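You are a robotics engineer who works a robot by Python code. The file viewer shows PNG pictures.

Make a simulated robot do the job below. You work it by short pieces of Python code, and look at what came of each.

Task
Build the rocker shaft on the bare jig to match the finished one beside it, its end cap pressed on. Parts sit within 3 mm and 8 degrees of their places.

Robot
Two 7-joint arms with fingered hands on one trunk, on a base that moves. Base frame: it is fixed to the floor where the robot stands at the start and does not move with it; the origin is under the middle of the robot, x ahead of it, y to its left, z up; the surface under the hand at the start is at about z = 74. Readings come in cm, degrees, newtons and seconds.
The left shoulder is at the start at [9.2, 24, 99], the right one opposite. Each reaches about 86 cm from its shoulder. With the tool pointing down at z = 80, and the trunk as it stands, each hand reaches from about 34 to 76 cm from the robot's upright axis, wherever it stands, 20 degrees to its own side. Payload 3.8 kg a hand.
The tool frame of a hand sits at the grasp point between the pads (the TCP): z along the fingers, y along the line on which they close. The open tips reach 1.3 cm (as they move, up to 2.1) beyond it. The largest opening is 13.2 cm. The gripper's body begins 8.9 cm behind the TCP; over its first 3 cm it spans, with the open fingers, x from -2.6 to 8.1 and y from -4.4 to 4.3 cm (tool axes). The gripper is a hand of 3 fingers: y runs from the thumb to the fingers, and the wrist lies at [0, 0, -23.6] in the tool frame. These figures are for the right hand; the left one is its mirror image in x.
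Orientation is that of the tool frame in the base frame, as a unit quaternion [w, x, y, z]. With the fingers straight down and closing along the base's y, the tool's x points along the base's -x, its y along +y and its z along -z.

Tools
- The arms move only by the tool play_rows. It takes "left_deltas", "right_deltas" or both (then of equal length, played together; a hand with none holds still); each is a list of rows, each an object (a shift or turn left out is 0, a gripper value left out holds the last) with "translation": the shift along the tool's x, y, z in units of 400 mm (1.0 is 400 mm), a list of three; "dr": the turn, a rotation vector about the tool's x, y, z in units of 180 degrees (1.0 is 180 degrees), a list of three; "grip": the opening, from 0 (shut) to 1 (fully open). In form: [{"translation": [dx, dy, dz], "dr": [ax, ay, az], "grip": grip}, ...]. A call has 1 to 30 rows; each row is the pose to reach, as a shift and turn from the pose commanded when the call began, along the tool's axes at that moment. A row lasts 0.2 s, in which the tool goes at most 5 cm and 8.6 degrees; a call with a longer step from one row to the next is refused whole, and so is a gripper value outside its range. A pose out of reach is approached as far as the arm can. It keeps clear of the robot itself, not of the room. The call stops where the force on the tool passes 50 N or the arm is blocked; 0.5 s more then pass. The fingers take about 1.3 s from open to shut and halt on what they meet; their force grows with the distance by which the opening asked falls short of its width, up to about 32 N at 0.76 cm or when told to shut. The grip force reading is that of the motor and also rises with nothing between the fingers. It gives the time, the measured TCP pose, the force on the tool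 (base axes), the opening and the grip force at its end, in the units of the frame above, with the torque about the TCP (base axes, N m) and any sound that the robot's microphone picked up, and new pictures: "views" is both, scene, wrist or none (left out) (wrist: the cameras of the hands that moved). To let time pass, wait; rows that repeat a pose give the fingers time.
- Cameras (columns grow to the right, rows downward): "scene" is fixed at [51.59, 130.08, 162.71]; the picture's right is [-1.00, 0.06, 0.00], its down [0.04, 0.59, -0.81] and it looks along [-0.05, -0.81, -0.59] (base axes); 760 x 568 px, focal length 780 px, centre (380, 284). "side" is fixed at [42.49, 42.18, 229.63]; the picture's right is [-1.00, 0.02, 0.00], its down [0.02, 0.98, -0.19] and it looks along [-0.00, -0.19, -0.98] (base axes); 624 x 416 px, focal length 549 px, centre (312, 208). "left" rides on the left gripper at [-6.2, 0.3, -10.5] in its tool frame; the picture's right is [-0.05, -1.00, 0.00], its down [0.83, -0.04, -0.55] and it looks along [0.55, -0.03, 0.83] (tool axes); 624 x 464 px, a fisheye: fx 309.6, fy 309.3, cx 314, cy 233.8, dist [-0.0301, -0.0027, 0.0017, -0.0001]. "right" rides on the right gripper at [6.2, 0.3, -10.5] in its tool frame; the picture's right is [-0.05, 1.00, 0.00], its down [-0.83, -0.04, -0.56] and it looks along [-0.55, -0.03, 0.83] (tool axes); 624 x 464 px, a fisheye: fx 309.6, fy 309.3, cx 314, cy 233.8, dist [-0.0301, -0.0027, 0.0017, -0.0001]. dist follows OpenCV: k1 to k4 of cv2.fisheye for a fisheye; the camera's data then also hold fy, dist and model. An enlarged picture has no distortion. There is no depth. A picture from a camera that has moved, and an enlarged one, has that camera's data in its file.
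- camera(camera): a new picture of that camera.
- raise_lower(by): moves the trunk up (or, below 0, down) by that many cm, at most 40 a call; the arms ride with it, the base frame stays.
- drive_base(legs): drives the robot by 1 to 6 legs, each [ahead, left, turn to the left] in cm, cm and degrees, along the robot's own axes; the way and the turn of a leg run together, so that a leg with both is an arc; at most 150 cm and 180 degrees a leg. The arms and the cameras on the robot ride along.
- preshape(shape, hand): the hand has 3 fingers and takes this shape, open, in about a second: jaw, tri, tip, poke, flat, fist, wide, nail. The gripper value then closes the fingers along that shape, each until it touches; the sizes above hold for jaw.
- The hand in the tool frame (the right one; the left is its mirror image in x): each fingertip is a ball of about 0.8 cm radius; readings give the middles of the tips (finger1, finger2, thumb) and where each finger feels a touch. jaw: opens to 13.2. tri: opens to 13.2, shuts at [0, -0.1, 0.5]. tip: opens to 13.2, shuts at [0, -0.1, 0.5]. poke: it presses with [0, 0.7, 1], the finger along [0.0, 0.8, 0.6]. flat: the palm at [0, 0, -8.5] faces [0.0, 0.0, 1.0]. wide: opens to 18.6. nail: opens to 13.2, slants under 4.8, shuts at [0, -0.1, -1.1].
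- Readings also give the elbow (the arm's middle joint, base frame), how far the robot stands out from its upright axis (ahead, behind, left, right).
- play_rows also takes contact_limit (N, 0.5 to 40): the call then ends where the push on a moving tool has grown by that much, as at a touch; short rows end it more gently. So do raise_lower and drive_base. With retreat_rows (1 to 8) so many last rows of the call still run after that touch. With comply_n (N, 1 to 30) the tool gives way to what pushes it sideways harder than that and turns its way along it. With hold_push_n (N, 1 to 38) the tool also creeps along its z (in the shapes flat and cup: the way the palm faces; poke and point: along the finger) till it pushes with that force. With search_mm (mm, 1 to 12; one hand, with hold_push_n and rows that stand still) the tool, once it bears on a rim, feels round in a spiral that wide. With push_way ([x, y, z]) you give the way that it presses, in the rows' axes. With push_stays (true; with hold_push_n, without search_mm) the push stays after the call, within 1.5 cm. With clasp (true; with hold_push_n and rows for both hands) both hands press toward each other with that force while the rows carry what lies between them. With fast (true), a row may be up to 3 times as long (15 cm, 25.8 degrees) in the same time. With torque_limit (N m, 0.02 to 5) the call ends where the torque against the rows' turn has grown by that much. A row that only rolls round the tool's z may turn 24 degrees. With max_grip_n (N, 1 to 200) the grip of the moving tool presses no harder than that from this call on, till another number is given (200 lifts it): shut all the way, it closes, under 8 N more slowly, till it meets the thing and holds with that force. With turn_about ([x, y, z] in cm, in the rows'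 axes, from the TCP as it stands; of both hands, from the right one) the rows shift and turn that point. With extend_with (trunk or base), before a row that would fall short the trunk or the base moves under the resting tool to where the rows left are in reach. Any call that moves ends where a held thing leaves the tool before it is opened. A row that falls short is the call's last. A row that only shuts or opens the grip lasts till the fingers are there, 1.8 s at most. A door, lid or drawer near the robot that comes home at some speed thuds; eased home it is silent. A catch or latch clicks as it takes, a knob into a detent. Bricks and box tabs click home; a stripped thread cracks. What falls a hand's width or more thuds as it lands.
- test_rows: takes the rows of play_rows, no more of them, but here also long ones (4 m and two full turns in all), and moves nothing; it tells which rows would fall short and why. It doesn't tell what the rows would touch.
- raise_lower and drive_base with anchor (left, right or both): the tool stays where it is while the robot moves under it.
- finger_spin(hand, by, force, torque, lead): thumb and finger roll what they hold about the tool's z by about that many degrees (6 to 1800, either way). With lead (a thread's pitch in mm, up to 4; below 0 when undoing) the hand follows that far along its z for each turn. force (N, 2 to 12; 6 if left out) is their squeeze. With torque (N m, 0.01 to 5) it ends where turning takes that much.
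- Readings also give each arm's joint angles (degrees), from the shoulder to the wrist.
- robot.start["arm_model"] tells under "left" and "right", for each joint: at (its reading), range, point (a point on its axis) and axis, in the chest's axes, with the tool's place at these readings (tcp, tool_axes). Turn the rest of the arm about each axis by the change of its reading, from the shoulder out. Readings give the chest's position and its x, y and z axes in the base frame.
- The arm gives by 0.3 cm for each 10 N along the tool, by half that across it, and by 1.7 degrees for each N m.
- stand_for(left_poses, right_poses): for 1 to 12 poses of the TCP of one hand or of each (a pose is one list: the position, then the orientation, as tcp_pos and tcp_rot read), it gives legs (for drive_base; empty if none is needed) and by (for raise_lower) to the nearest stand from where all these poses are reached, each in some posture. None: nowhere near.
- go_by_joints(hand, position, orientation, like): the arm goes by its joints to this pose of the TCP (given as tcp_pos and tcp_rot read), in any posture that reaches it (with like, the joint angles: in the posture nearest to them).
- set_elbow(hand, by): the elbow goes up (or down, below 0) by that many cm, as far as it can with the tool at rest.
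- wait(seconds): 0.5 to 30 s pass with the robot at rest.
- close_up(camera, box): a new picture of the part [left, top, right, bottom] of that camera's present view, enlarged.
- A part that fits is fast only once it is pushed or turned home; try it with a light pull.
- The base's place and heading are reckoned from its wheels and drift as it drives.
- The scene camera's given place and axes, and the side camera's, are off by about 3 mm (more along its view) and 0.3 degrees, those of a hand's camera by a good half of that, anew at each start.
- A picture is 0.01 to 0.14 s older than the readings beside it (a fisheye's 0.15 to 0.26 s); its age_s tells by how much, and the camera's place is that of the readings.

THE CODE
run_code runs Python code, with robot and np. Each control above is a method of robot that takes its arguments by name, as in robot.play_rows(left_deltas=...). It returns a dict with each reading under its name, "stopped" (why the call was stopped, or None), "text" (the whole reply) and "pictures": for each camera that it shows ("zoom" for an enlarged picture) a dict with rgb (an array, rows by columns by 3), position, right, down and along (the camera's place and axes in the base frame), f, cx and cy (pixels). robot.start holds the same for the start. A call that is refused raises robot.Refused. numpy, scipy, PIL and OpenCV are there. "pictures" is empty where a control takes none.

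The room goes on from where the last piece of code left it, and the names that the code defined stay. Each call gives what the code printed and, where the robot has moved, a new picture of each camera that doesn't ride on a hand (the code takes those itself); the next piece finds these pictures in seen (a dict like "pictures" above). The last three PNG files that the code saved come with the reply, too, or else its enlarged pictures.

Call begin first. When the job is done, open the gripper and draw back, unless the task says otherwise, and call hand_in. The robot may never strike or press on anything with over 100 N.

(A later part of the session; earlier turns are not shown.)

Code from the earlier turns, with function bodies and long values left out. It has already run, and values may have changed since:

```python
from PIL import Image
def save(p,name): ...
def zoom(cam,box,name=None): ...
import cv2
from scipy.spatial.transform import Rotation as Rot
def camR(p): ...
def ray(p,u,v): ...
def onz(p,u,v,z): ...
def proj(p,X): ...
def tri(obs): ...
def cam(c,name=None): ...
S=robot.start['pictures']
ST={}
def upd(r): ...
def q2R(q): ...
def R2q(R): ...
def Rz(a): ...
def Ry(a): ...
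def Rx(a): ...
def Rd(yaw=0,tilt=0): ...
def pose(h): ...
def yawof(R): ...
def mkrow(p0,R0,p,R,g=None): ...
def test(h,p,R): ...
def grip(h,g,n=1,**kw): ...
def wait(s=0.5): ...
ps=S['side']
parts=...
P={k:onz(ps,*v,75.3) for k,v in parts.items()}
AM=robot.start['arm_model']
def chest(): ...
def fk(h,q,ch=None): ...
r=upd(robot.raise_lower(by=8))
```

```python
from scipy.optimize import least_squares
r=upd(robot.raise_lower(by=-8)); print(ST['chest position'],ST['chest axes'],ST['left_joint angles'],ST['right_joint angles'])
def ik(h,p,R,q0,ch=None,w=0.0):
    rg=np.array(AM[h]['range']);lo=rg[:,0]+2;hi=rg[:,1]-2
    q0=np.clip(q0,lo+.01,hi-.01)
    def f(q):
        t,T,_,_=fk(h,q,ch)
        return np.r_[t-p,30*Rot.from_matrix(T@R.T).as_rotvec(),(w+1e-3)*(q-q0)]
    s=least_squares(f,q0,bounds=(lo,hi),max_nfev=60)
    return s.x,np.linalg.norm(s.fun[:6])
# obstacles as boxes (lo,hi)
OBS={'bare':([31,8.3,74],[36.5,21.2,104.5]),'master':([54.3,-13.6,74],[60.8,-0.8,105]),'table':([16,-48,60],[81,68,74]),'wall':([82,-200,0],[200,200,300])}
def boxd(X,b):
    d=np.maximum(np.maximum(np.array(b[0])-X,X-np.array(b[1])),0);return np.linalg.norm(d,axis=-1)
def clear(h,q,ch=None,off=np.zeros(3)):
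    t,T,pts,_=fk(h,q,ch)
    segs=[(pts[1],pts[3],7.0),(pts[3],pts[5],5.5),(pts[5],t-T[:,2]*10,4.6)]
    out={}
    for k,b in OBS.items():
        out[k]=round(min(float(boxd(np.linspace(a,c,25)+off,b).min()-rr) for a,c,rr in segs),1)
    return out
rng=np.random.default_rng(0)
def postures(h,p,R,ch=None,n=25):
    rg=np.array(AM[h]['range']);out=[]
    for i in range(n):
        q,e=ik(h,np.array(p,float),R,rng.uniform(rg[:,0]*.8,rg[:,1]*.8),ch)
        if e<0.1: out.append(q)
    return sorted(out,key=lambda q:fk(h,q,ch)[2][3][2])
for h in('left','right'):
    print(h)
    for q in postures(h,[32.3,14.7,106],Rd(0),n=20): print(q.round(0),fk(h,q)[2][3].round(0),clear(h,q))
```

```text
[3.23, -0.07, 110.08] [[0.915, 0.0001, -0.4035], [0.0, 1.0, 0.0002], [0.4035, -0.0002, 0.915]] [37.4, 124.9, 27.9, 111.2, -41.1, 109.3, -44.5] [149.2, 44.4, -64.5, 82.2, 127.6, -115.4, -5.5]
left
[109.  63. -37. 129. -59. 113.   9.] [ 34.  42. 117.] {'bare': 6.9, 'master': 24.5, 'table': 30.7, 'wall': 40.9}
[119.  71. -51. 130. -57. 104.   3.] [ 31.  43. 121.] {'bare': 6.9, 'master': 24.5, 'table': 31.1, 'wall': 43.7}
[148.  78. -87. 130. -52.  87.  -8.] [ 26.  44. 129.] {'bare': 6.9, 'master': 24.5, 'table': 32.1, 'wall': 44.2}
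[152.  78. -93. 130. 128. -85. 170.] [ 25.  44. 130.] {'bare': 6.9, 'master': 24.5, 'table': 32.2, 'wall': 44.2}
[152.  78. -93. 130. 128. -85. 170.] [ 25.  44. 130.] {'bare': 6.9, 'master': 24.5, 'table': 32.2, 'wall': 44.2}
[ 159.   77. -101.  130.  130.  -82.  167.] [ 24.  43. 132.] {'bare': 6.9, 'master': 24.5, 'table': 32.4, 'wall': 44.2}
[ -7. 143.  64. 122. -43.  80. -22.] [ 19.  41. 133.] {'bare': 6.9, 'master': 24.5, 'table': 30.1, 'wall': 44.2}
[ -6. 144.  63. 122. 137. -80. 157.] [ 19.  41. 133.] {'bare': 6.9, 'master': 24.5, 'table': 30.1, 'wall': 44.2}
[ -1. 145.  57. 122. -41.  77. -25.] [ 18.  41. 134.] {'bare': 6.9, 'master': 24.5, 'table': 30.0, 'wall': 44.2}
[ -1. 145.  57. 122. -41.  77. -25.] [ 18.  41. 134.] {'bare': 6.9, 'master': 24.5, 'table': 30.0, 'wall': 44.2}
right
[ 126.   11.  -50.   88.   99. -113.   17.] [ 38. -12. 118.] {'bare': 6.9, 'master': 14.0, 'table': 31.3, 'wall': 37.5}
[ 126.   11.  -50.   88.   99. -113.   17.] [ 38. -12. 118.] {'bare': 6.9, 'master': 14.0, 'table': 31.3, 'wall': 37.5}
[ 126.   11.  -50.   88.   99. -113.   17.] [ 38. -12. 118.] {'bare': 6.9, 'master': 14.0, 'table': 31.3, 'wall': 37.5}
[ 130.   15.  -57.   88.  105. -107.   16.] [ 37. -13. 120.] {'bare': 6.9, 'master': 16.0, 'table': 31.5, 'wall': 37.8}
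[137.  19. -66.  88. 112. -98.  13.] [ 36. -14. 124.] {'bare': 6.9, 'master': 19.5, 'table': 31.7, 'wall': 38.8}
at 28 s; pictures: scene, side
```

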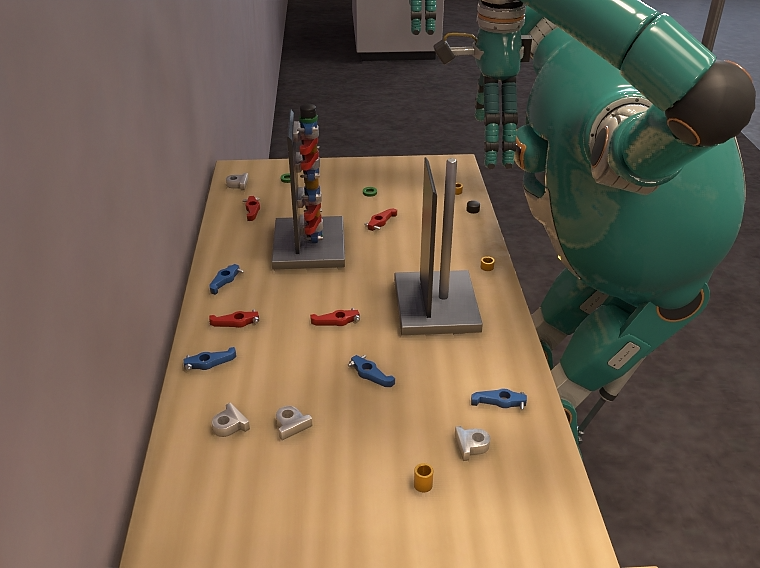

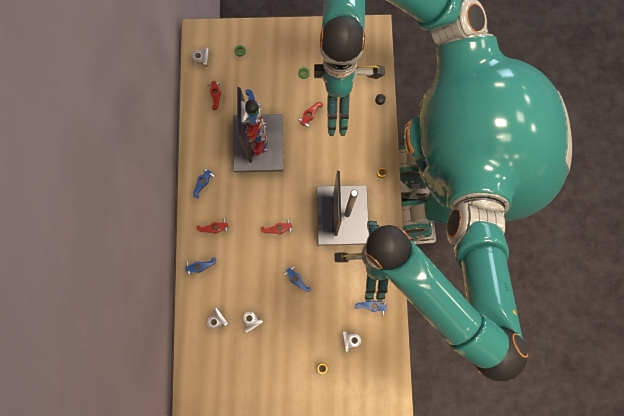

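```python
tp=np.array([42,38,116.])
q,e=ik('left',tp,Rd(0),np.array([140,70,-80,100,-55,95,-5.]));print(q,e)
r=upd(robot.go_by_joints(hand='left',position=list(map(float,tp)),orientation=R2q(Rd(0)),like=[float(x) for x in q]));print(r['text'])
def F(h): return np.array(ST.get(h+'_mean force',ST[h+'_wrist_force']),float)
def play(h,rows,**kw):
    for k in('left_mean force','right_mean force'): ST.pop(k,None)
    return upd(robot.play_rows(**{h+'_deltas':rows},**kw))
def go(h,p,R=None,step=3.0,astep=7.0,g=None,chk=True,hold=0,**kw):
    p=np.array(p,float)
    p0,R0=pose(h)
    if R is None: R=R0
    while True:
        p0,R0=pose(h)
        rv=Rot.from_matrix(R0.T@R).as_rotvec();d=np.linalg.norm(p-p0)
        n=int(max(1,np.ceil(d/step),np.ceil(np.degrees(np.linalg.norm(rv))/astep)))
        m=min(n,30-hold)
        rows=[mkrow(p0,R0,p0+(p-p0)*i/n,R0@Rot.from_rotvec(rv*i/n).as_matrix(),g) for i in range(1,m+1)]
        if m==n: rows+=[rows[-1]]*hold
        if chk and d+np.linalg.norm(rv)*10>3:
            t=robot.test_rows(**{h+'_deltas':rows})['text']
            if 'every row is in reach' not in t: raise Exception('unreachable '+t)
        r=play(h,rows,**kw)
        if r['stopped']: print('STOPPED',r['stopped'],pose(h)[0],F(h)); return r
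        if m==n: return r
def status(h):
    p,R=pose(h);print(h,p,'yaw %.2f'%yawof(R),'z',R[:,2],'F',F(h),'w',ST[h+'_grip_width'],'gf',ST[h+'_grasp_force'],'q',ST[h+'_joint angles'])
status('left')
```

```text
[ 159.494   95.305 -104.187   94.113  -61.902  113.     -57.838] 0.0004716745092699745
time: 32.9
left_tcp_pos: [41.98, 37.93, 116.13]
left_tcp_rot: [-0.001, 0.0, 1.0, -0.001]
left_wrist_force: [0.1, -0.2, -0.3]
left_torque: [-0.04, 0.01, 0.02]
left_grip_width: 13.19
left_grasp_force: 0.1
left_shape: jaw
left_fingertips: [[-1.22, 7.42, 0.51], [1.24, 7.41, 0.49], [0.04, -7.59, 0.39]]
left_joint angles: [158.4, 95.4, -102.4, 94.2, -61.8, 113.6, -57.4]
left_elbow: [18.2, 50.12, 126.51]
right_tcp_pos: [37.21, -1.45, 123.47]
right_tcp_rot: [0.0, 0.0, 1.0, 0.0]
right_wrist_force: [0.3, 0.3, -0.5]
right_torque: [0.01, -0.01, 0.01]
right_grip_width: 13.19
right_grasp_force: 0.1
right_shape: jaw
right_fingertips: [[1.17, 7.37, 0.53], [-1.19, 7.38, 0.65], [0.04, -7.47, 0.38]]
right_joint angles: [149.2, 44.3, -64.5, 82.1, 127.7, -115.4, -5.6]
right_elbow: [32.39, -27.2, 132.73]
trunk travel left (down, up): [-40.0, 8.2]
robot x, y, heading: [0.2, 0.04, -0.0]
stands out: [50.7, 28.0, 57.4, 34.3]
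chest position: [3.32, -0.01, 110.03]
chest axes: [[0.9144, 0.0, -0.4049], [0.0, 1.0, 0.0001], [0.4049, -0.0001, 0.9144]]
left [ 41.98  37.93 116.13] yaw 0.00 z [-0.002 -0.002 -1.   ] F [ 0.1 -0.2 -0.3] w 13.19 gf 0.1 q [158.4, 95.4, -102.4, 94.2, -61.8, 113.6, -57.4]
at 33 s; pictures: scene, side
```

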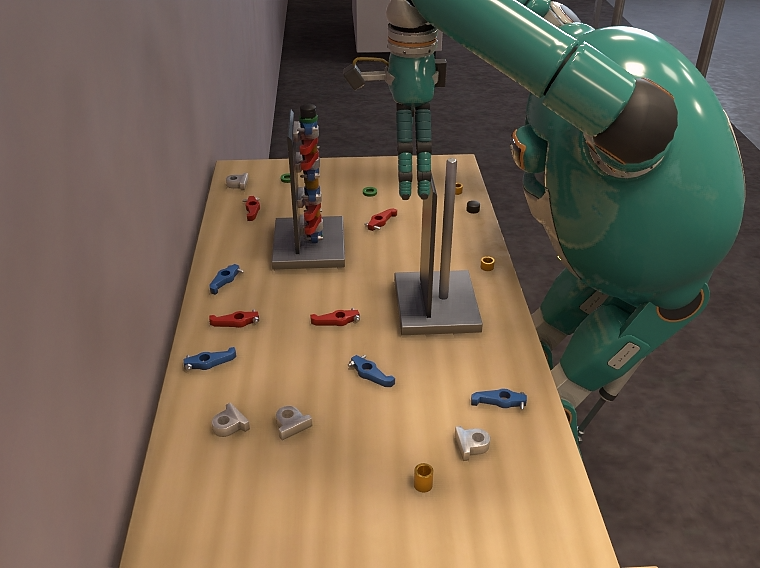

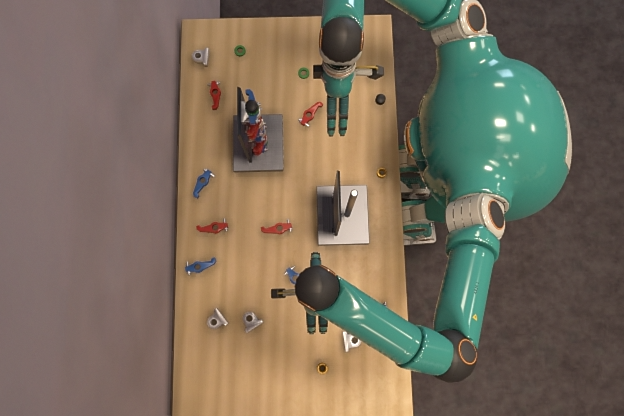

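```python
def ortho(p,c,z,half=6,res=0.02,yaw=0):
    # top view, x up, y left ; returns image and mapping
    n=int(2*half/res);ii,jj=np.mgrid[0:n,0:n]
    L=np.stack([half-(ii+.5)*res,half-(jj+.5)*res,0*ii],-1).reshape(-1,3)@Rz(yaw).T+np.array([c[0],c[1],z])
    uv=proj(p,L).reshape(n,n,2).astype(np.float32)-0.5
    return cv2.remap(p['rgb'],uv[...,0],uv[...,1],cv2.INTER_CUBIC)
def look(c,X,rad,name=None):
    p=cam(c);uv=proj(p,X)[0];d=np.linalg.norm(np.array(X)-p['position']);s=p['f']*rad/d
    H,W=p['rgb'].shape[:2]
    box=[max(0,uv[0]-s),max(0,uv[1]-s),min(W,uv[0]+s),min(H,uv[1]+s)]
    return zoom(c,box,name)
go('left',[47,40,100],Rd(0));
go('left',[47,33,82],Rd(0)); status('left')
p=cam('left','a.png')
z=look('left',P['blueC'],6,'b.png')
Image.fromarray(ortho(z,P['blueC'],75.3,7,0.02)).save('c.png')
```

```text
left [47.16 32.91 82.18] yaw -0.00 z [ 0.004  0.    -1.   ] F [ 0.   0.2 -0.2] w 13.19 gf 0.0 q [120.7, 85.5, -113.7, 109.6, -81.2, 62.0, -46.4]
at 37 s; pictures: scene, side, a.png, b.png, c.png
```

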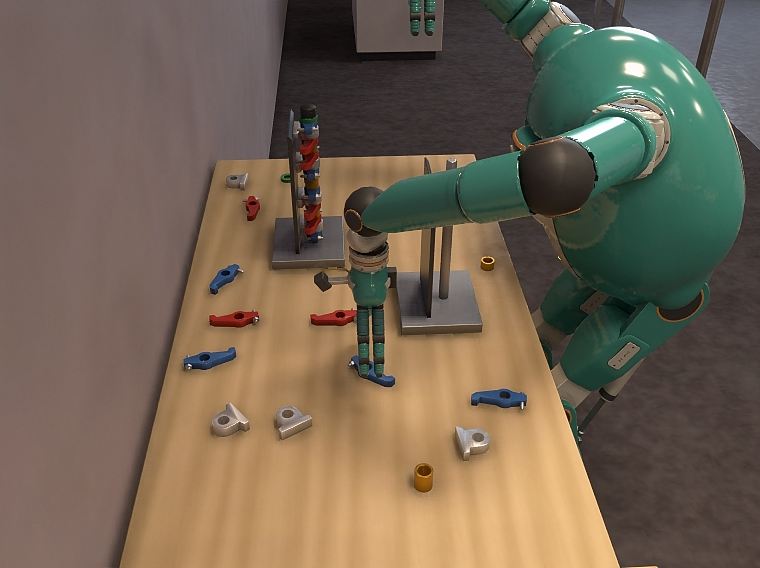

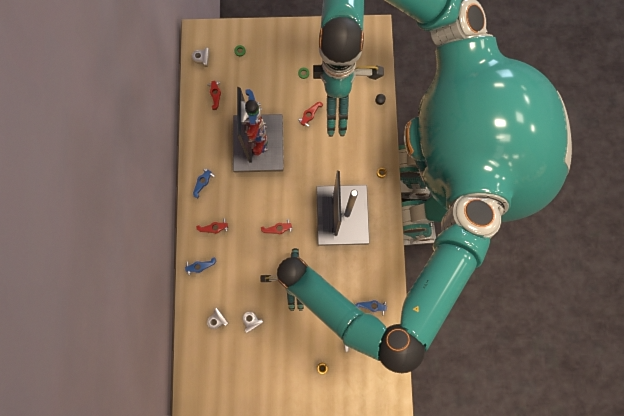

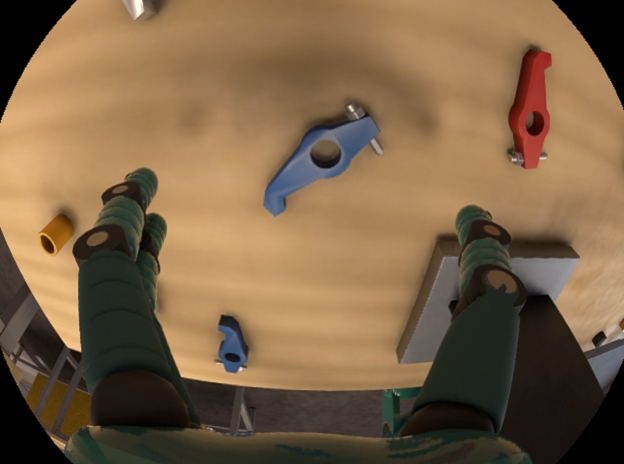

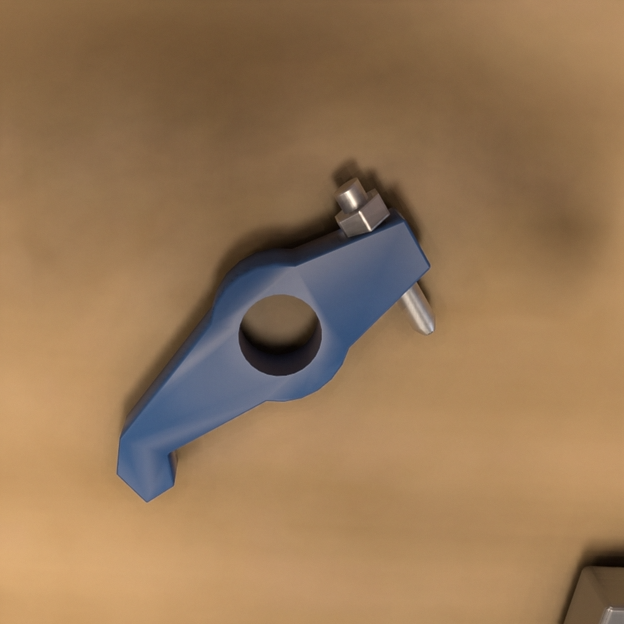

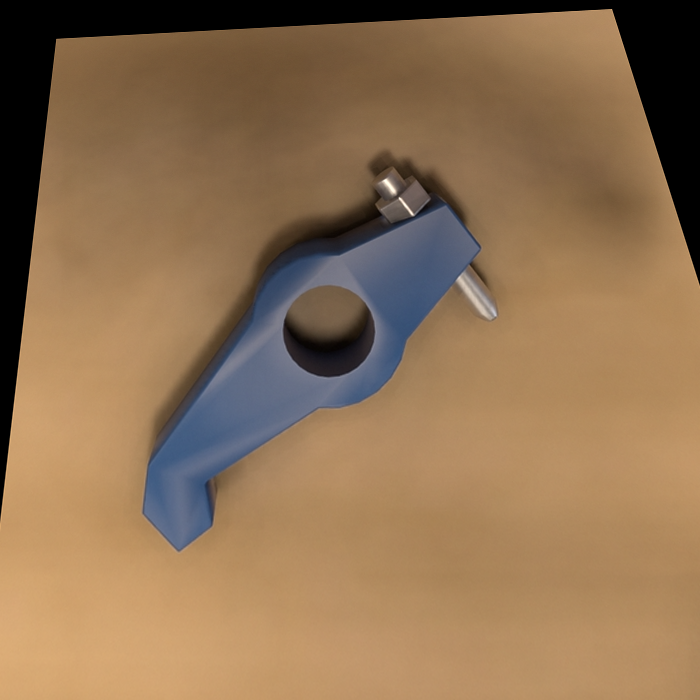

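```python
from scipy import ndimage as ndi
CAL={'left':np.zeros(6),'right':np.zeros(6)}
def corr(p,d):
    q=dict(p);R=camR(p).T
    q['position']=np.array(p['position'])+R@d[:3]
    R2=R@Rot.from_rotvec(np.radians(d[3:])).as_matrix()
    q['right'],q['down'],q['along']=R2[:,0],R2[:,1],R2[:,2]
    return q
def samp(p,X,sig=0.8):
    if '_f' not in p: p['_f']=ndi.gaussian_filter(p['rgb'].astype(np.float32),(sig,sig,0))
    sh=X.shape[:-1];uv=proj(p,X.reshape(-1,3))-0.5
    return np.stack([ndi.map_coordinates(p['_f'][...,k],[uv[:,1],uv[:,0]],order=1,mode='nearest') for k in range(3)],-1).reshape(*sh,3)
def circ(p,c,r,search=0.8,rtol=0.08,Rp=np.eye(3),angs=None):
    c=np.array(c,float);a=np.linspace(0,2*np.pi,90,endpoint=False) if angs is None else np.radians(angs)
    N=np.c_[np.cos(a),np.sin(a),0*a]@Rp.T
    def score(C,rr):
        i=samp(p,C[:,None,:]+N[None]*(rr-.035));o=samp(p,C[:,None,:]+N[None]*(rr+.035))
        return np.sqrt(np.linalg.norm(i-o,axis=-1)).mean(1)
    g=np.arange(-search,search+1e-6,0.04);G=np.stack(np.meshgrid(g,g,[0.]),-1).reshape(-1,3)@Rp.T+c
    best=max(((s.max(),G[s.argmax()],rr) for rr in np.arange(r-rtol,r+rtol+1e-6,0.04) for s in [score(G,rr)]),key=lambda t:t[0])
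    _,c,r=best
    for w in(0.08,0.05):
        t=np.arange(-w,w+1e-6,0.004);V=samp(p,c+N[:,None,:]*(r+t)[None,:,None])
        gr=np.linalg.norm(V[:,6:]-V[:,:-6],axis=-1);k=gr.argmax(1);e=t[3:-3][k];wt=np.sqrt(gr.max(1)/gr.max())
        A=np.c_[np.cos(a),np.sin(a),np.ones(len(a))]
        s=least_squares(lambda x:(A@x-e)*wt,np.zeros(3),loss='cauchy',f_scale=0.006)
        c=c+Rp@np.array([s.x[0],s.x[1],0]);r+=s.x[2]
    return c,r,float(np.median(np.abs(A@s.x-e)))
c,r_,e=circ(z,P['blueC']+[0.4,0.4,0],0.92);print(c,r_,e)
P['blueC']=c
VL=[]
for (dx,dy,zz,yw) in [(0,0,78,0),(0,0,78,-45),(0,0,78,-90),(0,0,78,-135),(0,0,78,-180),(0,0,86,-180),(0,5,86,-135),(3,4,86,-90),(0,6,86,-45),(-4,4,86,0),(6,0,86,0),(0,0,86,45),(0,0,78,45),(0,0,78,90),(2,3,86,90),(0,0,80,0)]:
    go('left',[c[0]+dx,c[1]+dy,zz+0.5],Rd(yw),hold=2); wait(0.5)
    z=look('left',c,4)
    cc,rr,e=circ(z,c,0.92)
    VL.append((z,proj(z,cc)[0]));print(dx,dy,zz,yw,cc,round(rr,3),round(e,4),pose('left')[0])
```

```text
[47.398 32.356 75.3  ] 0.9179220053303426 0.0035467936963740863
0 0 78 0 [48.072 33.174 75.3  ] 0.91 0.021 [47.41 32.51 78.4 ]
0 0 78 -45 [47.523 31.64  75.3  ] 0.962 0.0233 [47.48 32.37 78.42]
0 0 78 -90 [46.595 32.509 75.3  ] 0.988 0.0202 [47.21 32.38 78.52]
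Traceback (most recent call last):
  File "code13", line 34, in <module>
    go('left',[c[0]+dx,c[1]+dy,zz+0.5],Rd(yw),hold=2); wait(0.5)
    ~~^^^^^^^^^^^^^^^^^^^^^^^^^^^^^^^^^^^^^^^^^^^^^^^
  File "code11", line 22, in go
    if 'every row is in reach' not in t: raise Exception('unreachable '+t)
                                         ^^^^^^^^^^^^^^^^^^^^^^^^^^^^^^^^^
Exception: unreachable left hand would fall short: row 7, 8, 9 (row 7: joint 7 at its end (1 is at the shoulder); short by 0.1 cm and 6.0 degrees; another posture of the arm reaches the last pose; with extend_with the robot looks for a place from which the rows are in reach)
left fingertips at the last pose, as now bent (base frame): [[51.9, 26.2, 78.0], [53.6, 27.9, 78.0], [42.2, 37.6, 78.1]]
at 43 s; pictures: scene, side, 083_zoom.png, 088_zoom.png, 093_zoom.png
```

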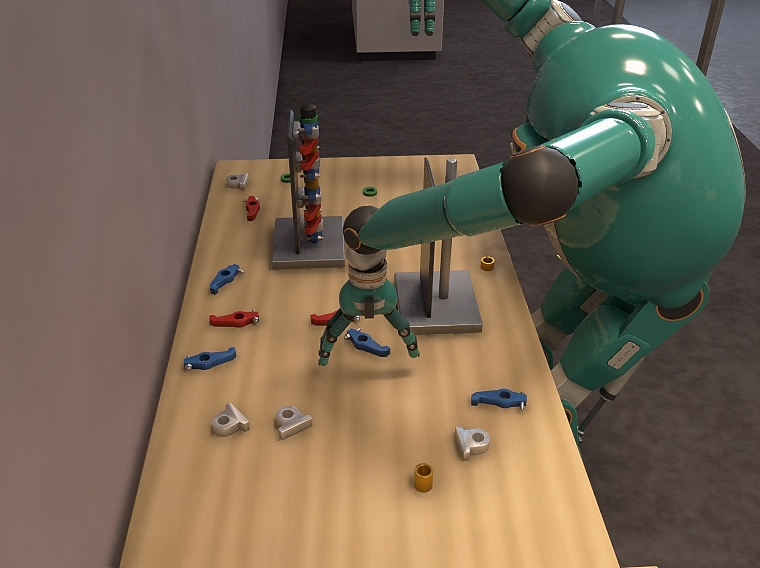

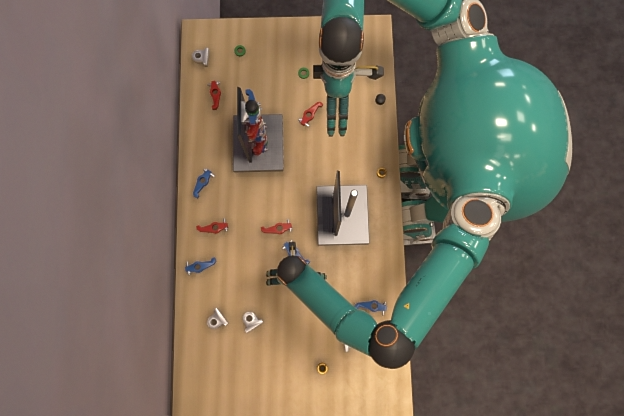

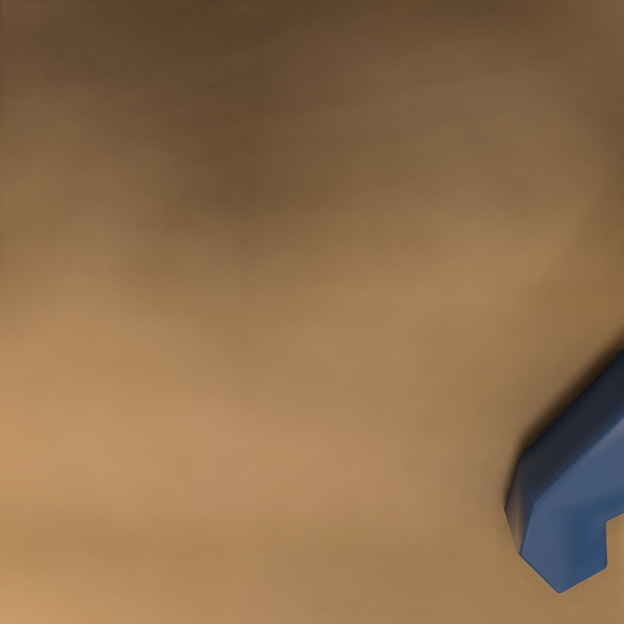

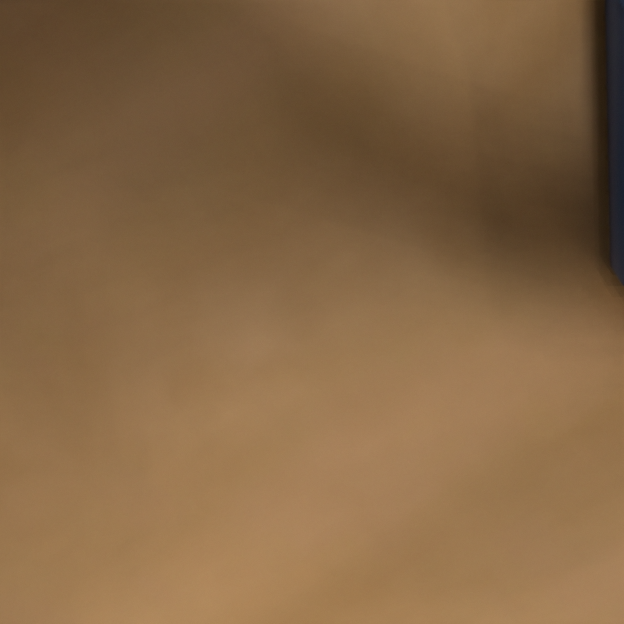

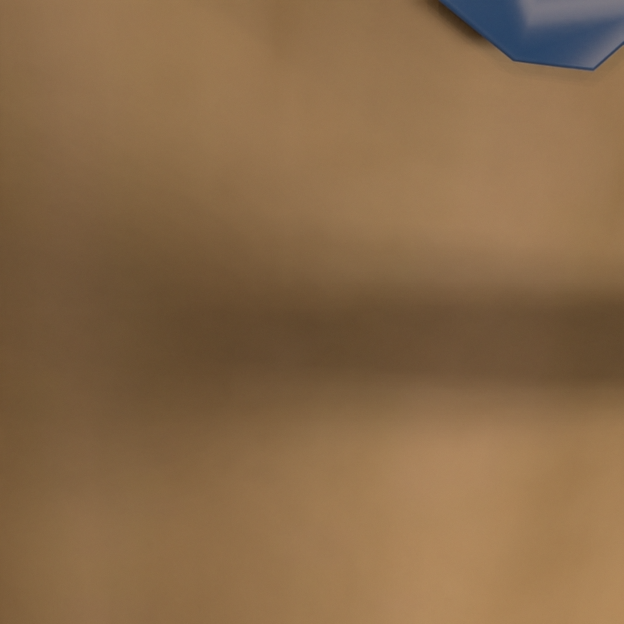

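```python
status('left'); print(ST['left_fingertips'],ST['chest position'])
go('left',[47,33,88]); go('left',[47,33,88],Rd(0)); wait(0.5); status('left')
p=cam('left','a.png')
z=look('left',[47,28,75.3],8,'b.png')
Image.fromarray(ortho(z,[47,28],75.3,8,0.025)).save('c.png')
```

```text
left [47.21 32.38 78.52] yaw -89.84 z [-0.001  0.001 -1.   ] F [0.06 0.14 0.12] w 13.19 gf 0.1 q [114.0, 81.6, -112.2, 107.7, -84.4, 58.1, -134.1]
[[-1.22, 7.42, 0.51], [1.24, 7.41, 0.49], [0.04, -7.59, 0.39]] [3.29, 0.03, 110.36]
left [47.17 33.01 87.98] yaw 0.00 z [-0.002 -0.002 -1.   ] F [ 0.43 -0.13 -0.23] w 13.19 gf 0.1 q [129.2, 88.4, -113.9, 110.3, -76.0, 69.4, -48.4]
at 48 s; pictures: scene, side, a.png, b.png, c.png
```

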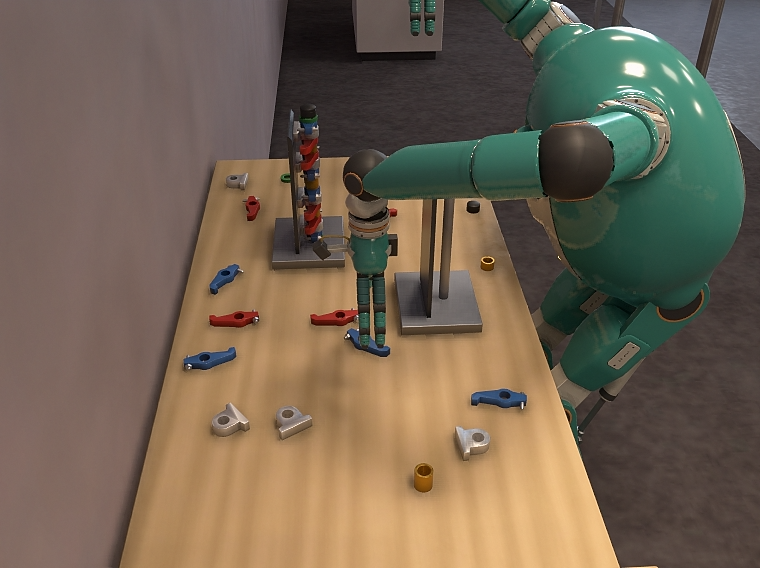

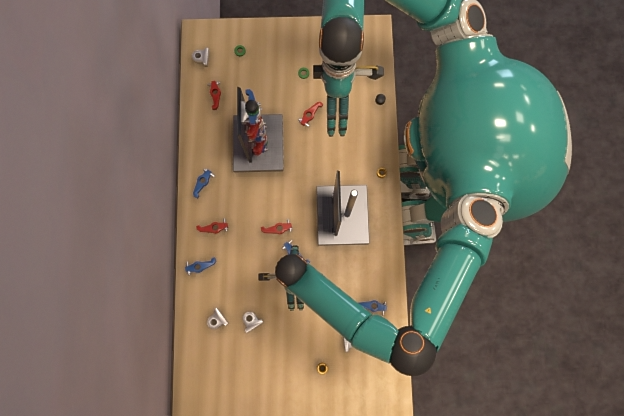

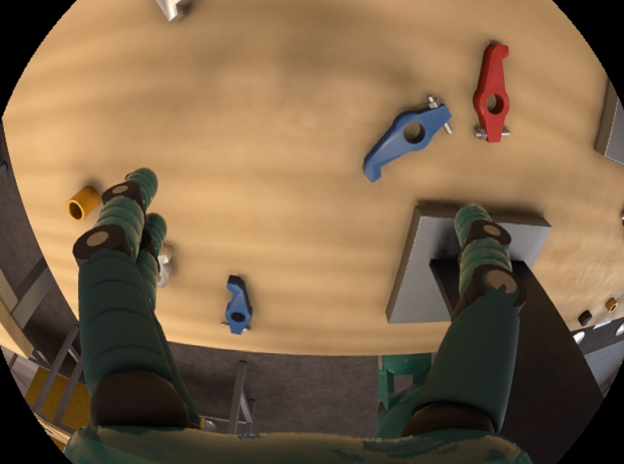

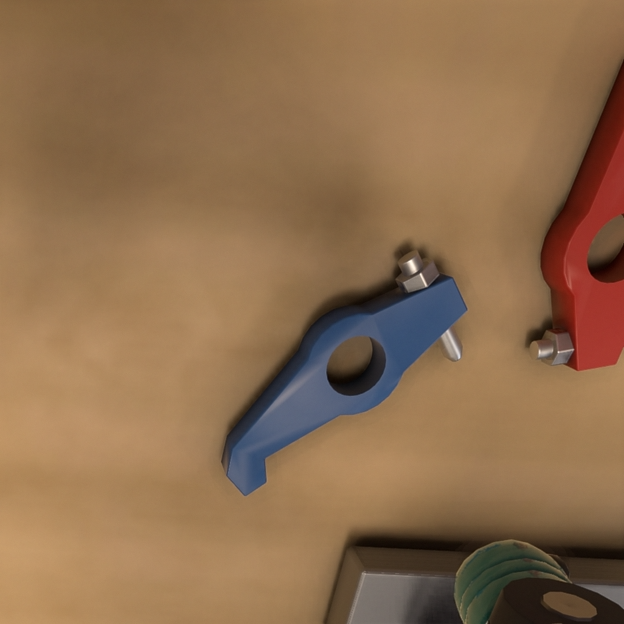

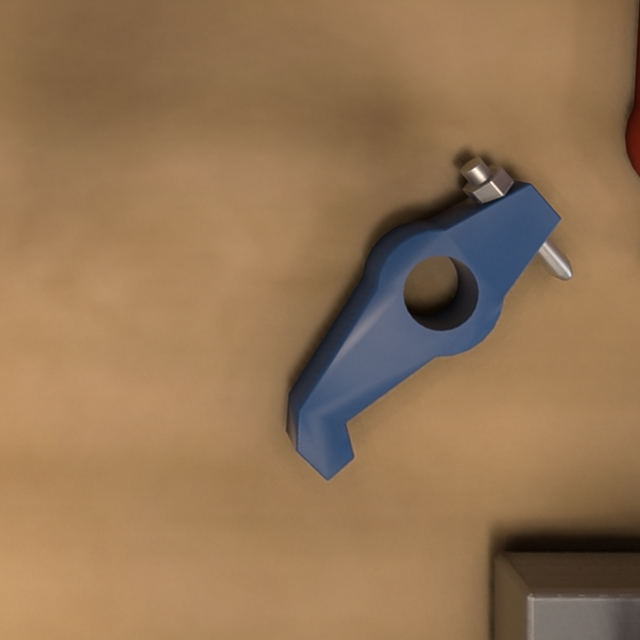

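```python
go('left',[56,43,86],Rd(0),hold=2); wait(0.5); status('left')
z=look('left',P['pedC'],5,'a.png')
Image.fromarray(ortho(z,P['pedC'],75.9,5,0.015)).save('b.png')
c,r_,e=circ(z,[P['pedC'][0],P['pedC'][1],75.9],0.92,search=1.0);print(c,r_,e)
```

```text
left [55.92 43.09 85.9 ] yaw 0.00 z [ 0.004  0.006 -1.   ] F [ 0.1   0.   -0.37] w 13.19 gf 0.1 q [118.5, 80.8, -111.9, 78.5, -68.4, 69.3, -74.4]
[60.146 43.114 75.9  ] 0.9288530768327091 0.002129415698485863
at 50 s; pictures: scene, side, a.png, b.png
```

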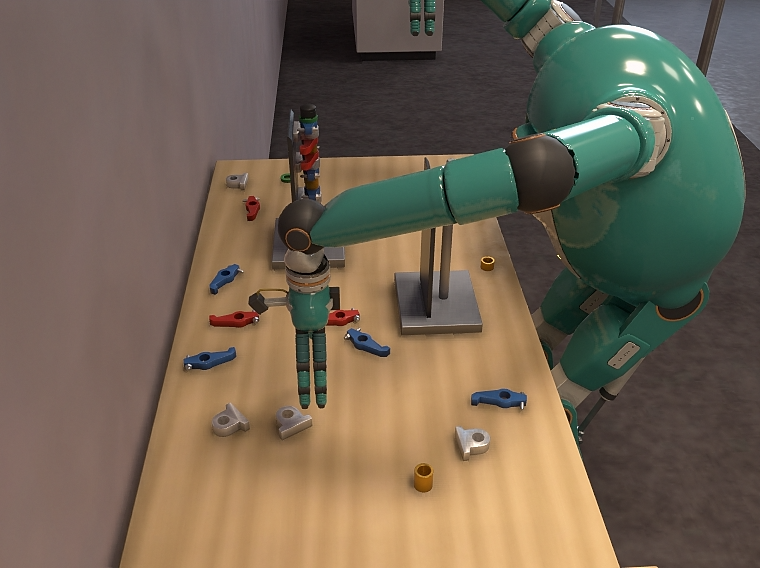

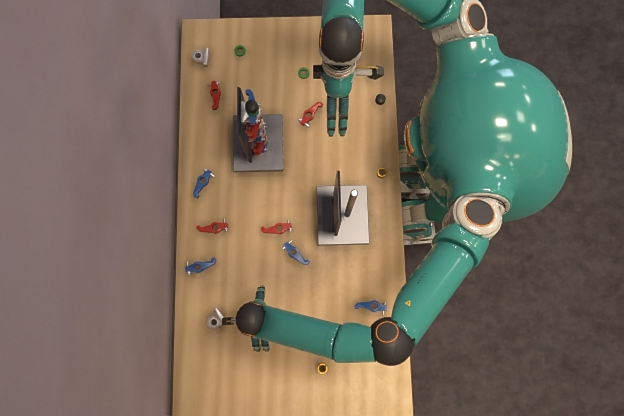

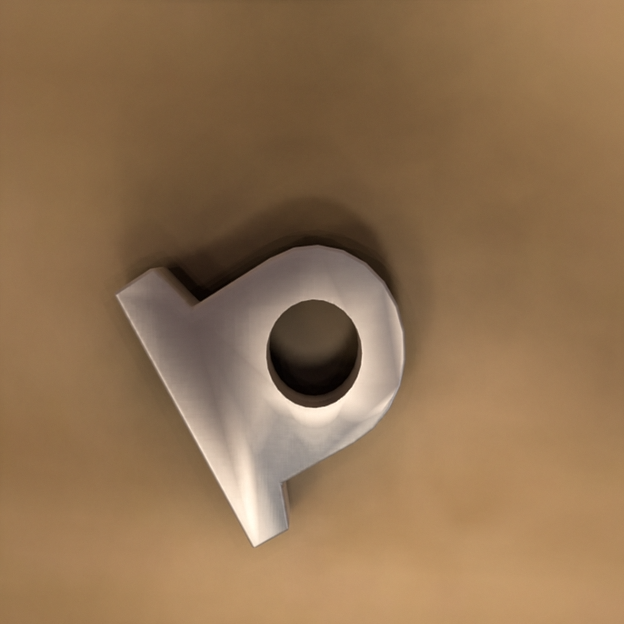

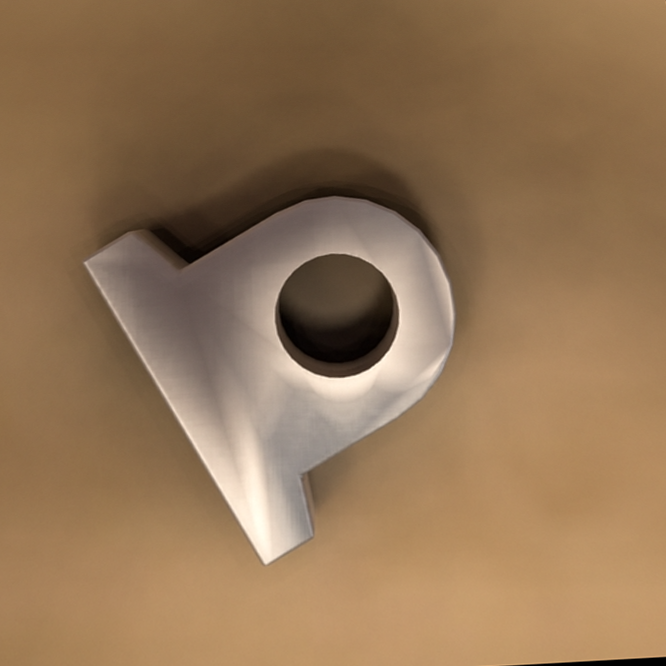

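```python
P['pedC']=c.copy()
VL=[];ims=[]
for (dx,dy,zz,yw) in [(-4,0,86,0),(0,0,80,0),(0,0,80,-45),(0,0,80,-80),(-3,3,88,-80),(-5,-4,90,0),(0,0,90,45),(0,0,80,45),(0,0,80,90),(-4,-5,86,90),(0,0,80,135),(0,0,80,180),(-3,5,88,180),(-8,-3,84,180),(0,0,80,210),(0,0,80,90),(0,0,80,0)]:
    try: go('left',[c[0]+dx,c[1]+dy,zz],Rd(yw),hold=2)
    except Exception as ex: print('skip',yw,str(ex)[:100]); continue
    wait(0.5)
    z=look('left',c,3.5)
    cc,rr,e=circ(z,c,0.92)
    VL.append((z,proj(z,cc)[0]));print(dx,dy,zz,yw,cc,round(rr,3),round(e,4),pose('left')[0])
    ims.append(ortho(z,cc,cc[2],1.5,0.02))
Image.fromarray(np.hstack(ims[:8])).save('a.png')
def calib(V,X0):
    def f(x):
        out=[]
        for z,uv in V:
            o,d=ray(corr(z,x[:6]),*uv);w=x[6:]-o;out.append(w-d*(d@w))
        return np.r_[np.concatenate(out),x[:3]/0.2*0.03,x[3:6]/0.2*0.03]
    s=least_squares(f,np.r_[np.zeros(6),X0],loss='soft_l1',f_scale=0.08)
    return s.x,s.fun[:-6].reshape(-1,3)
x,res=calib(VL,c);print(x);print(np.linalg.norm(res,axis=1))
```

```text
-4 0 86 0 [60.13  43.202 75.9  ] 0.928 0.0021 [56.09 43.   86.06]
0 0 80 0 [60.149 43.088 75.9  ] 0.931 0.0017 [60.07 43.2  79.99]
0 0 80 -45 [60.285 43.281 75.9  ] 0.93 0.0021 [60.33 43.04 79.99]
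0 0 80 -80 [60.464 43.244 75.9  ] 0.935 0.002 [60.03 43.06 80.06]
-3 3 88 -80 [60.514 43.286 75.9  ] 0.929 0.0019 [57.12 46.06 88.13]
-5 -4 90 0 [60.183 43.165 75.9  ] 0.929 0.002 [55.21 39.13 89.88]
0 0 90 45 [60.104 42.969 75.9  ] 0.932 0.002 [60.01 42.99 90.08]
0 0 80 45 [60.075 43.018 75.9  ] 0.933 0.002 [60.18 43.25 79.95]
0 0 80 90 [60.187 42.734 75.9  ] 0.932 0.002 [60.23 43.01 79.87]
-4 -5 86 90 [60.186 42.816 75.9  ] 0.932 0.0022 [56.11 38.06 86.06]
0 0 80 135 [60.285 42.872 75.9  ] 0.929 0.0021 [60.08 43.22 79.92]
0 0 80 180 [60.477 42.799 75.9  ] 0.933 0.002 [60.24 43.19 80.21]
-3 5 88 180 [60.329 42.848 75.9  ] 0.926 0.0019 [57.05 47.87 87.9 ]
-8 -3 84 180 [60.605 42.907 75.9  ] 0.934 0.0022 [52.27 40.32 83.97]
0 0 80 210 [60.587 42.921 75.9  ] 0.933 0.002 [60.23 43.   79.95]
0 0 80 90 [60.166 42.893 75.9  ] 0.929 0.002 [60.14 43.15 80.16]
0 0 80 0 [60.099 43.142 75.9  ] 0.929 0.0019 [60.06 43.18 80.05]
[ 0.173 -0.11  -0.055  0.072 -0.006 -0.046 60.32  43.013 75.957]
[0.043 0.086 0.028 0.027 0.101 0.027 0.029 0.021 0.09  0.033 0.108 0.058 0.166 0.061 0.052 0.058 0.046]
at 90 s; pictures: scene, side, a.png
```

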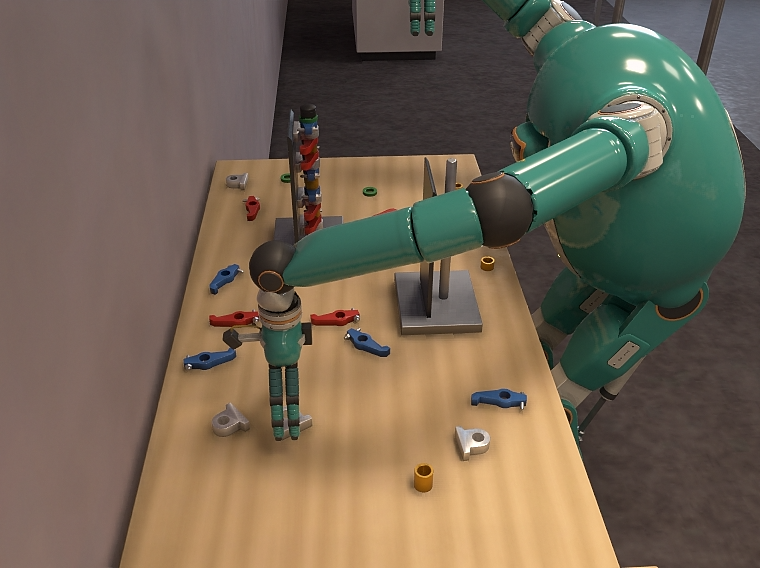

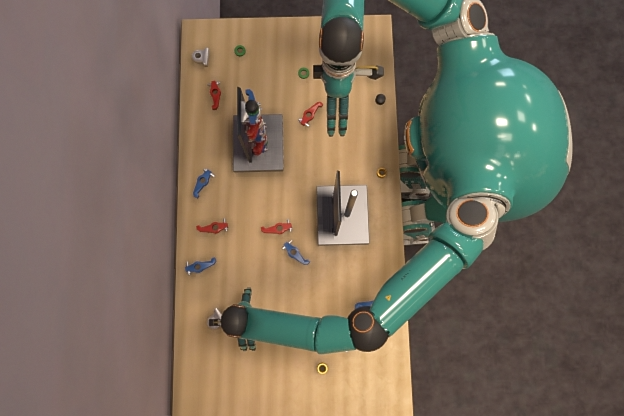

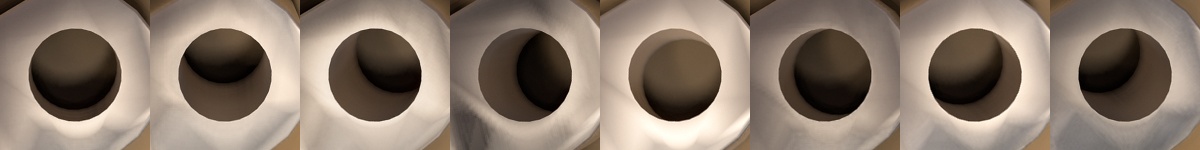

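```python
CAL['left']=x[:6].copy(); P['pedC']=x[6:].copy()
go('left',[50,43,100],Rd(0))
go('right',[42,-28,108],Rd(0)); go('right',[46,-28.6,84],Rd(0),hold=2); wait(0.5); status('right')
p=cam('right','a.png')
z=look('right',[43.3,-28.6,74.7],4,'b.png')
Image.fromarray(ortho(z,P['wB'],74.7,3,0.012)).save('c.png')
c,r_,e=circ(z,[P['wB'][0],P['wB'][1],74.7],0.92,search=1.0);print(c,r_,e)
```

```text
right [ 46.1  -28.41  84.11] yaw -0.00 z [ 0.  0. -1.] F [ 0.2   0.25 -0.19] w 13.19 gf 0.0 q [104.1, 83.5, -88.4, 114.2, 93.9, -73.1, -37.0]
[ 43.984 -29.452  74.7  ] 0.9082666422870205 0.005731525317595791
at 98 s; pictures: scene, side, a.png, b.png, c.png
```

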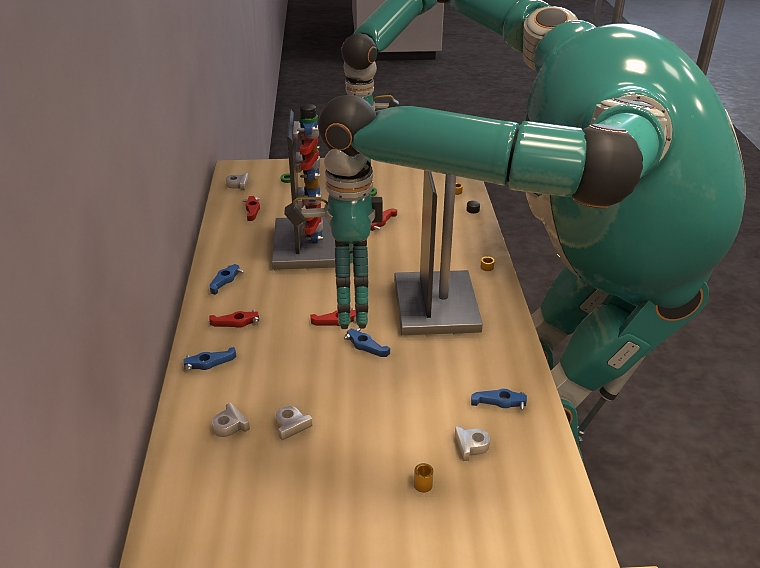

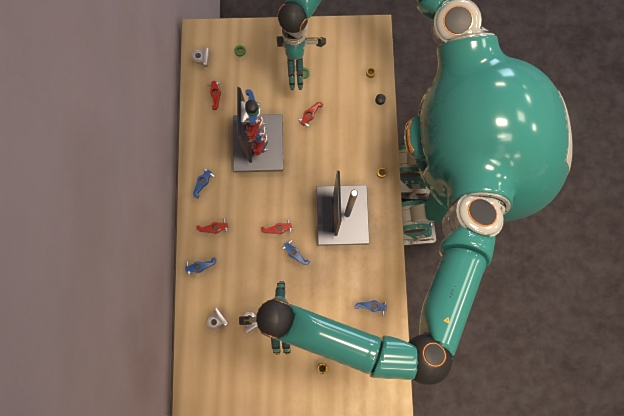

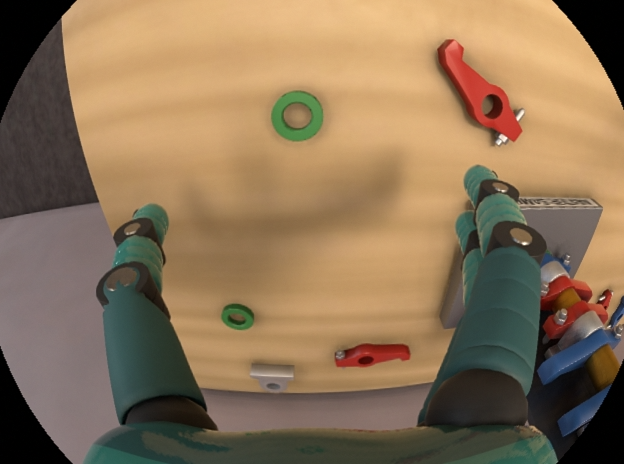

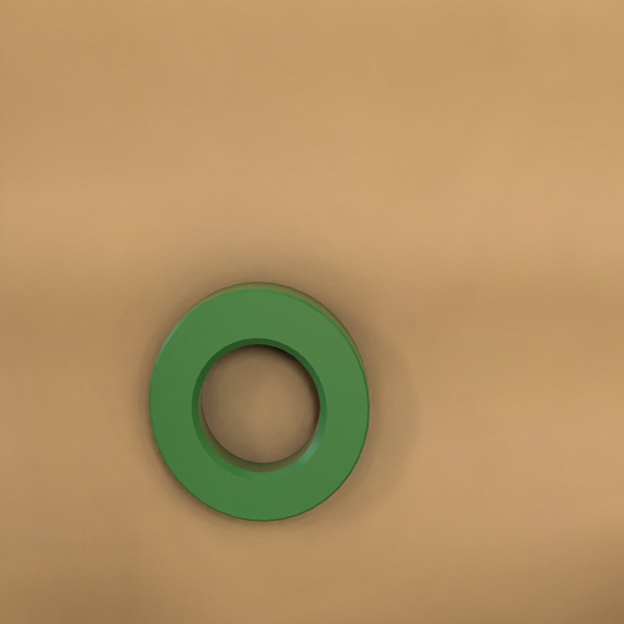

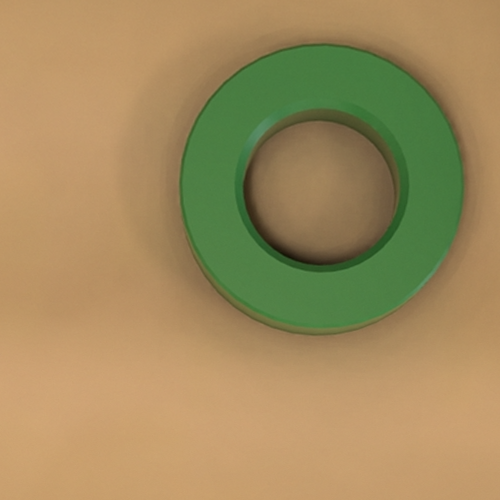

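```python
def rays(p,UV):
    d=np.c_[(UV[:,0]-p['cx'])/p['f'],(UV[:,1]-p['cy'])/p['f'],np.ones(len(UV))]@camR(p)
    return np.array(p['position'],float),d
def mask(p,kind):
    im=cv2.GaussianBlur(p['rgb'],(0,0),1.0).astype(np.float32);R,G,B=im[...,0],im[...,1],im[...,2]
    if kind=='green': m=(G>R*1.0)&(G>B*1.35)
    elif kind=='gold': m=(B<0.33*R)&(G>0.42*R)&(R>25)
    elif kind=='black': m=(R-B<0.28*R+4)&(R<110)
    elif kind=='blue': m=B>R*0.98
    elif kind=='red': m=G<0.48*R
    return cv2.morphologyEx(m.astype(np.uint8),cv2.MORPH_OPEN,np.ones((3,3)))
def outline(p,kind,n=120):
    m=mask(p,kind);cs,_=cv2.findContours(m,cv2.RETR_EXTERNAL,cv2.CHAIN_APPROX_NONE)
    c=max(cs,key=cv2.contourArea)[:,0,:].astype(float)+0.5
    return c[np.linspace(0,len(c)-1,n).astype(int)]
def cyl_res(p,UV,c,z0,z1,R):
    o,d=rays(p,UV);a=(o+d*((z0-o[2])/d[:,2:3]))[:,:2]-c[:2];b=(o+d*((z1-o[2])/d[:,2:3]))[:,:2]-c[:2]
    e=b-a;t=np.clip(-(a*e).sum(1)/(e*e).sum(1),0,1)
    return np.linalg.norm(a+e*t[:,None],axis=1)-R
c=np.array([43.98,-29.45,74.7]);VR=[];ims=[]
for (dx,dy,zz,yw) in [(4,0,86,0),(0,0,79,0),(0,0,79,-45),(0,0,79,-80),(-3,-3,88,-80),(5,-4,90,0),(0,0,90,45),(0,0,79,45),(0,0,79,90),(-4,-5,86,90),(0,0,79,135),(0,0,79,180),(-3,-5,88,180),(-8,3,84,180),(0,0,79,200),(0,0,79,90),(0,0,79,0)]:
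    try: go('right',[c[0]+dx,c[1]+dy,zz],Rd(yw),hold=2)
    except Exception as ex: print('skip',yw,str(ex)[:100]); continue
    wait(0.5)
    z=look('right',c,3.0);UV=outline(z,'green');VR.append((z,UV))
    im=z['rgb'].copy()
    for u,v in UV: cv2.circle(im,(int(u),int(v)),3,(255,0,0),-1)
    ims.append(cv2.resize(im,(200,200)))
Image.fromarray(np.vstack([np.hstack(ims[:6]),np.hstack(ims[6:12])])).save('a.png')
def f(x): return np.r_[np.concatenate([cyl_res(corr(z,x[:6]),UV,x[6:8],x[8],x[9],x[10]) for z,UV in VR]),x[:6]/0.2*0.03*7]
s=least_squares(f,np.r_[np.zeros(6),c[:2],74,74.7,1.7],loss='soft_l1',f_scale=0.08);print(s.x)
print(np.sqrt((s.fun[:-6].reshape(len(VR),-1)**2).mean(1)))
```

```text
skip 180 unreachable right hand would fall short: row 1, 2, 3, 4, 5, 6, 7, 8, 9 (row 1: joint 7 at its end (1
skip 180 unreachable right hand would fall short: row 1, 2, 3, 4, 5, 6, 7, 8, 9 (row 1: joint 7 at its end (1
skip 180 unreachable right hand would fall short: row 2, 3, 4, 5, 6, 7, 8, 9 (row 2: joint 7 at its end (1 is
skip 200 unreachable right hand would fall short: row 1, 2, 3, 4, 5, 6, 7, 8, 9, 10, 11, 12 (row 1: joint 7 a
[  0.121   0.074  -0.025   0.448  -0.169  -0.008  43.962 -29.438  74.262  74.919   1.678]
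[0.046 0.023 0.041 0.054 0.016 0.033 0.045 0.034 0.014 0.038 0.054 0.049 0.05 ]
at 128 s; pictures: scene, side, a.png
```

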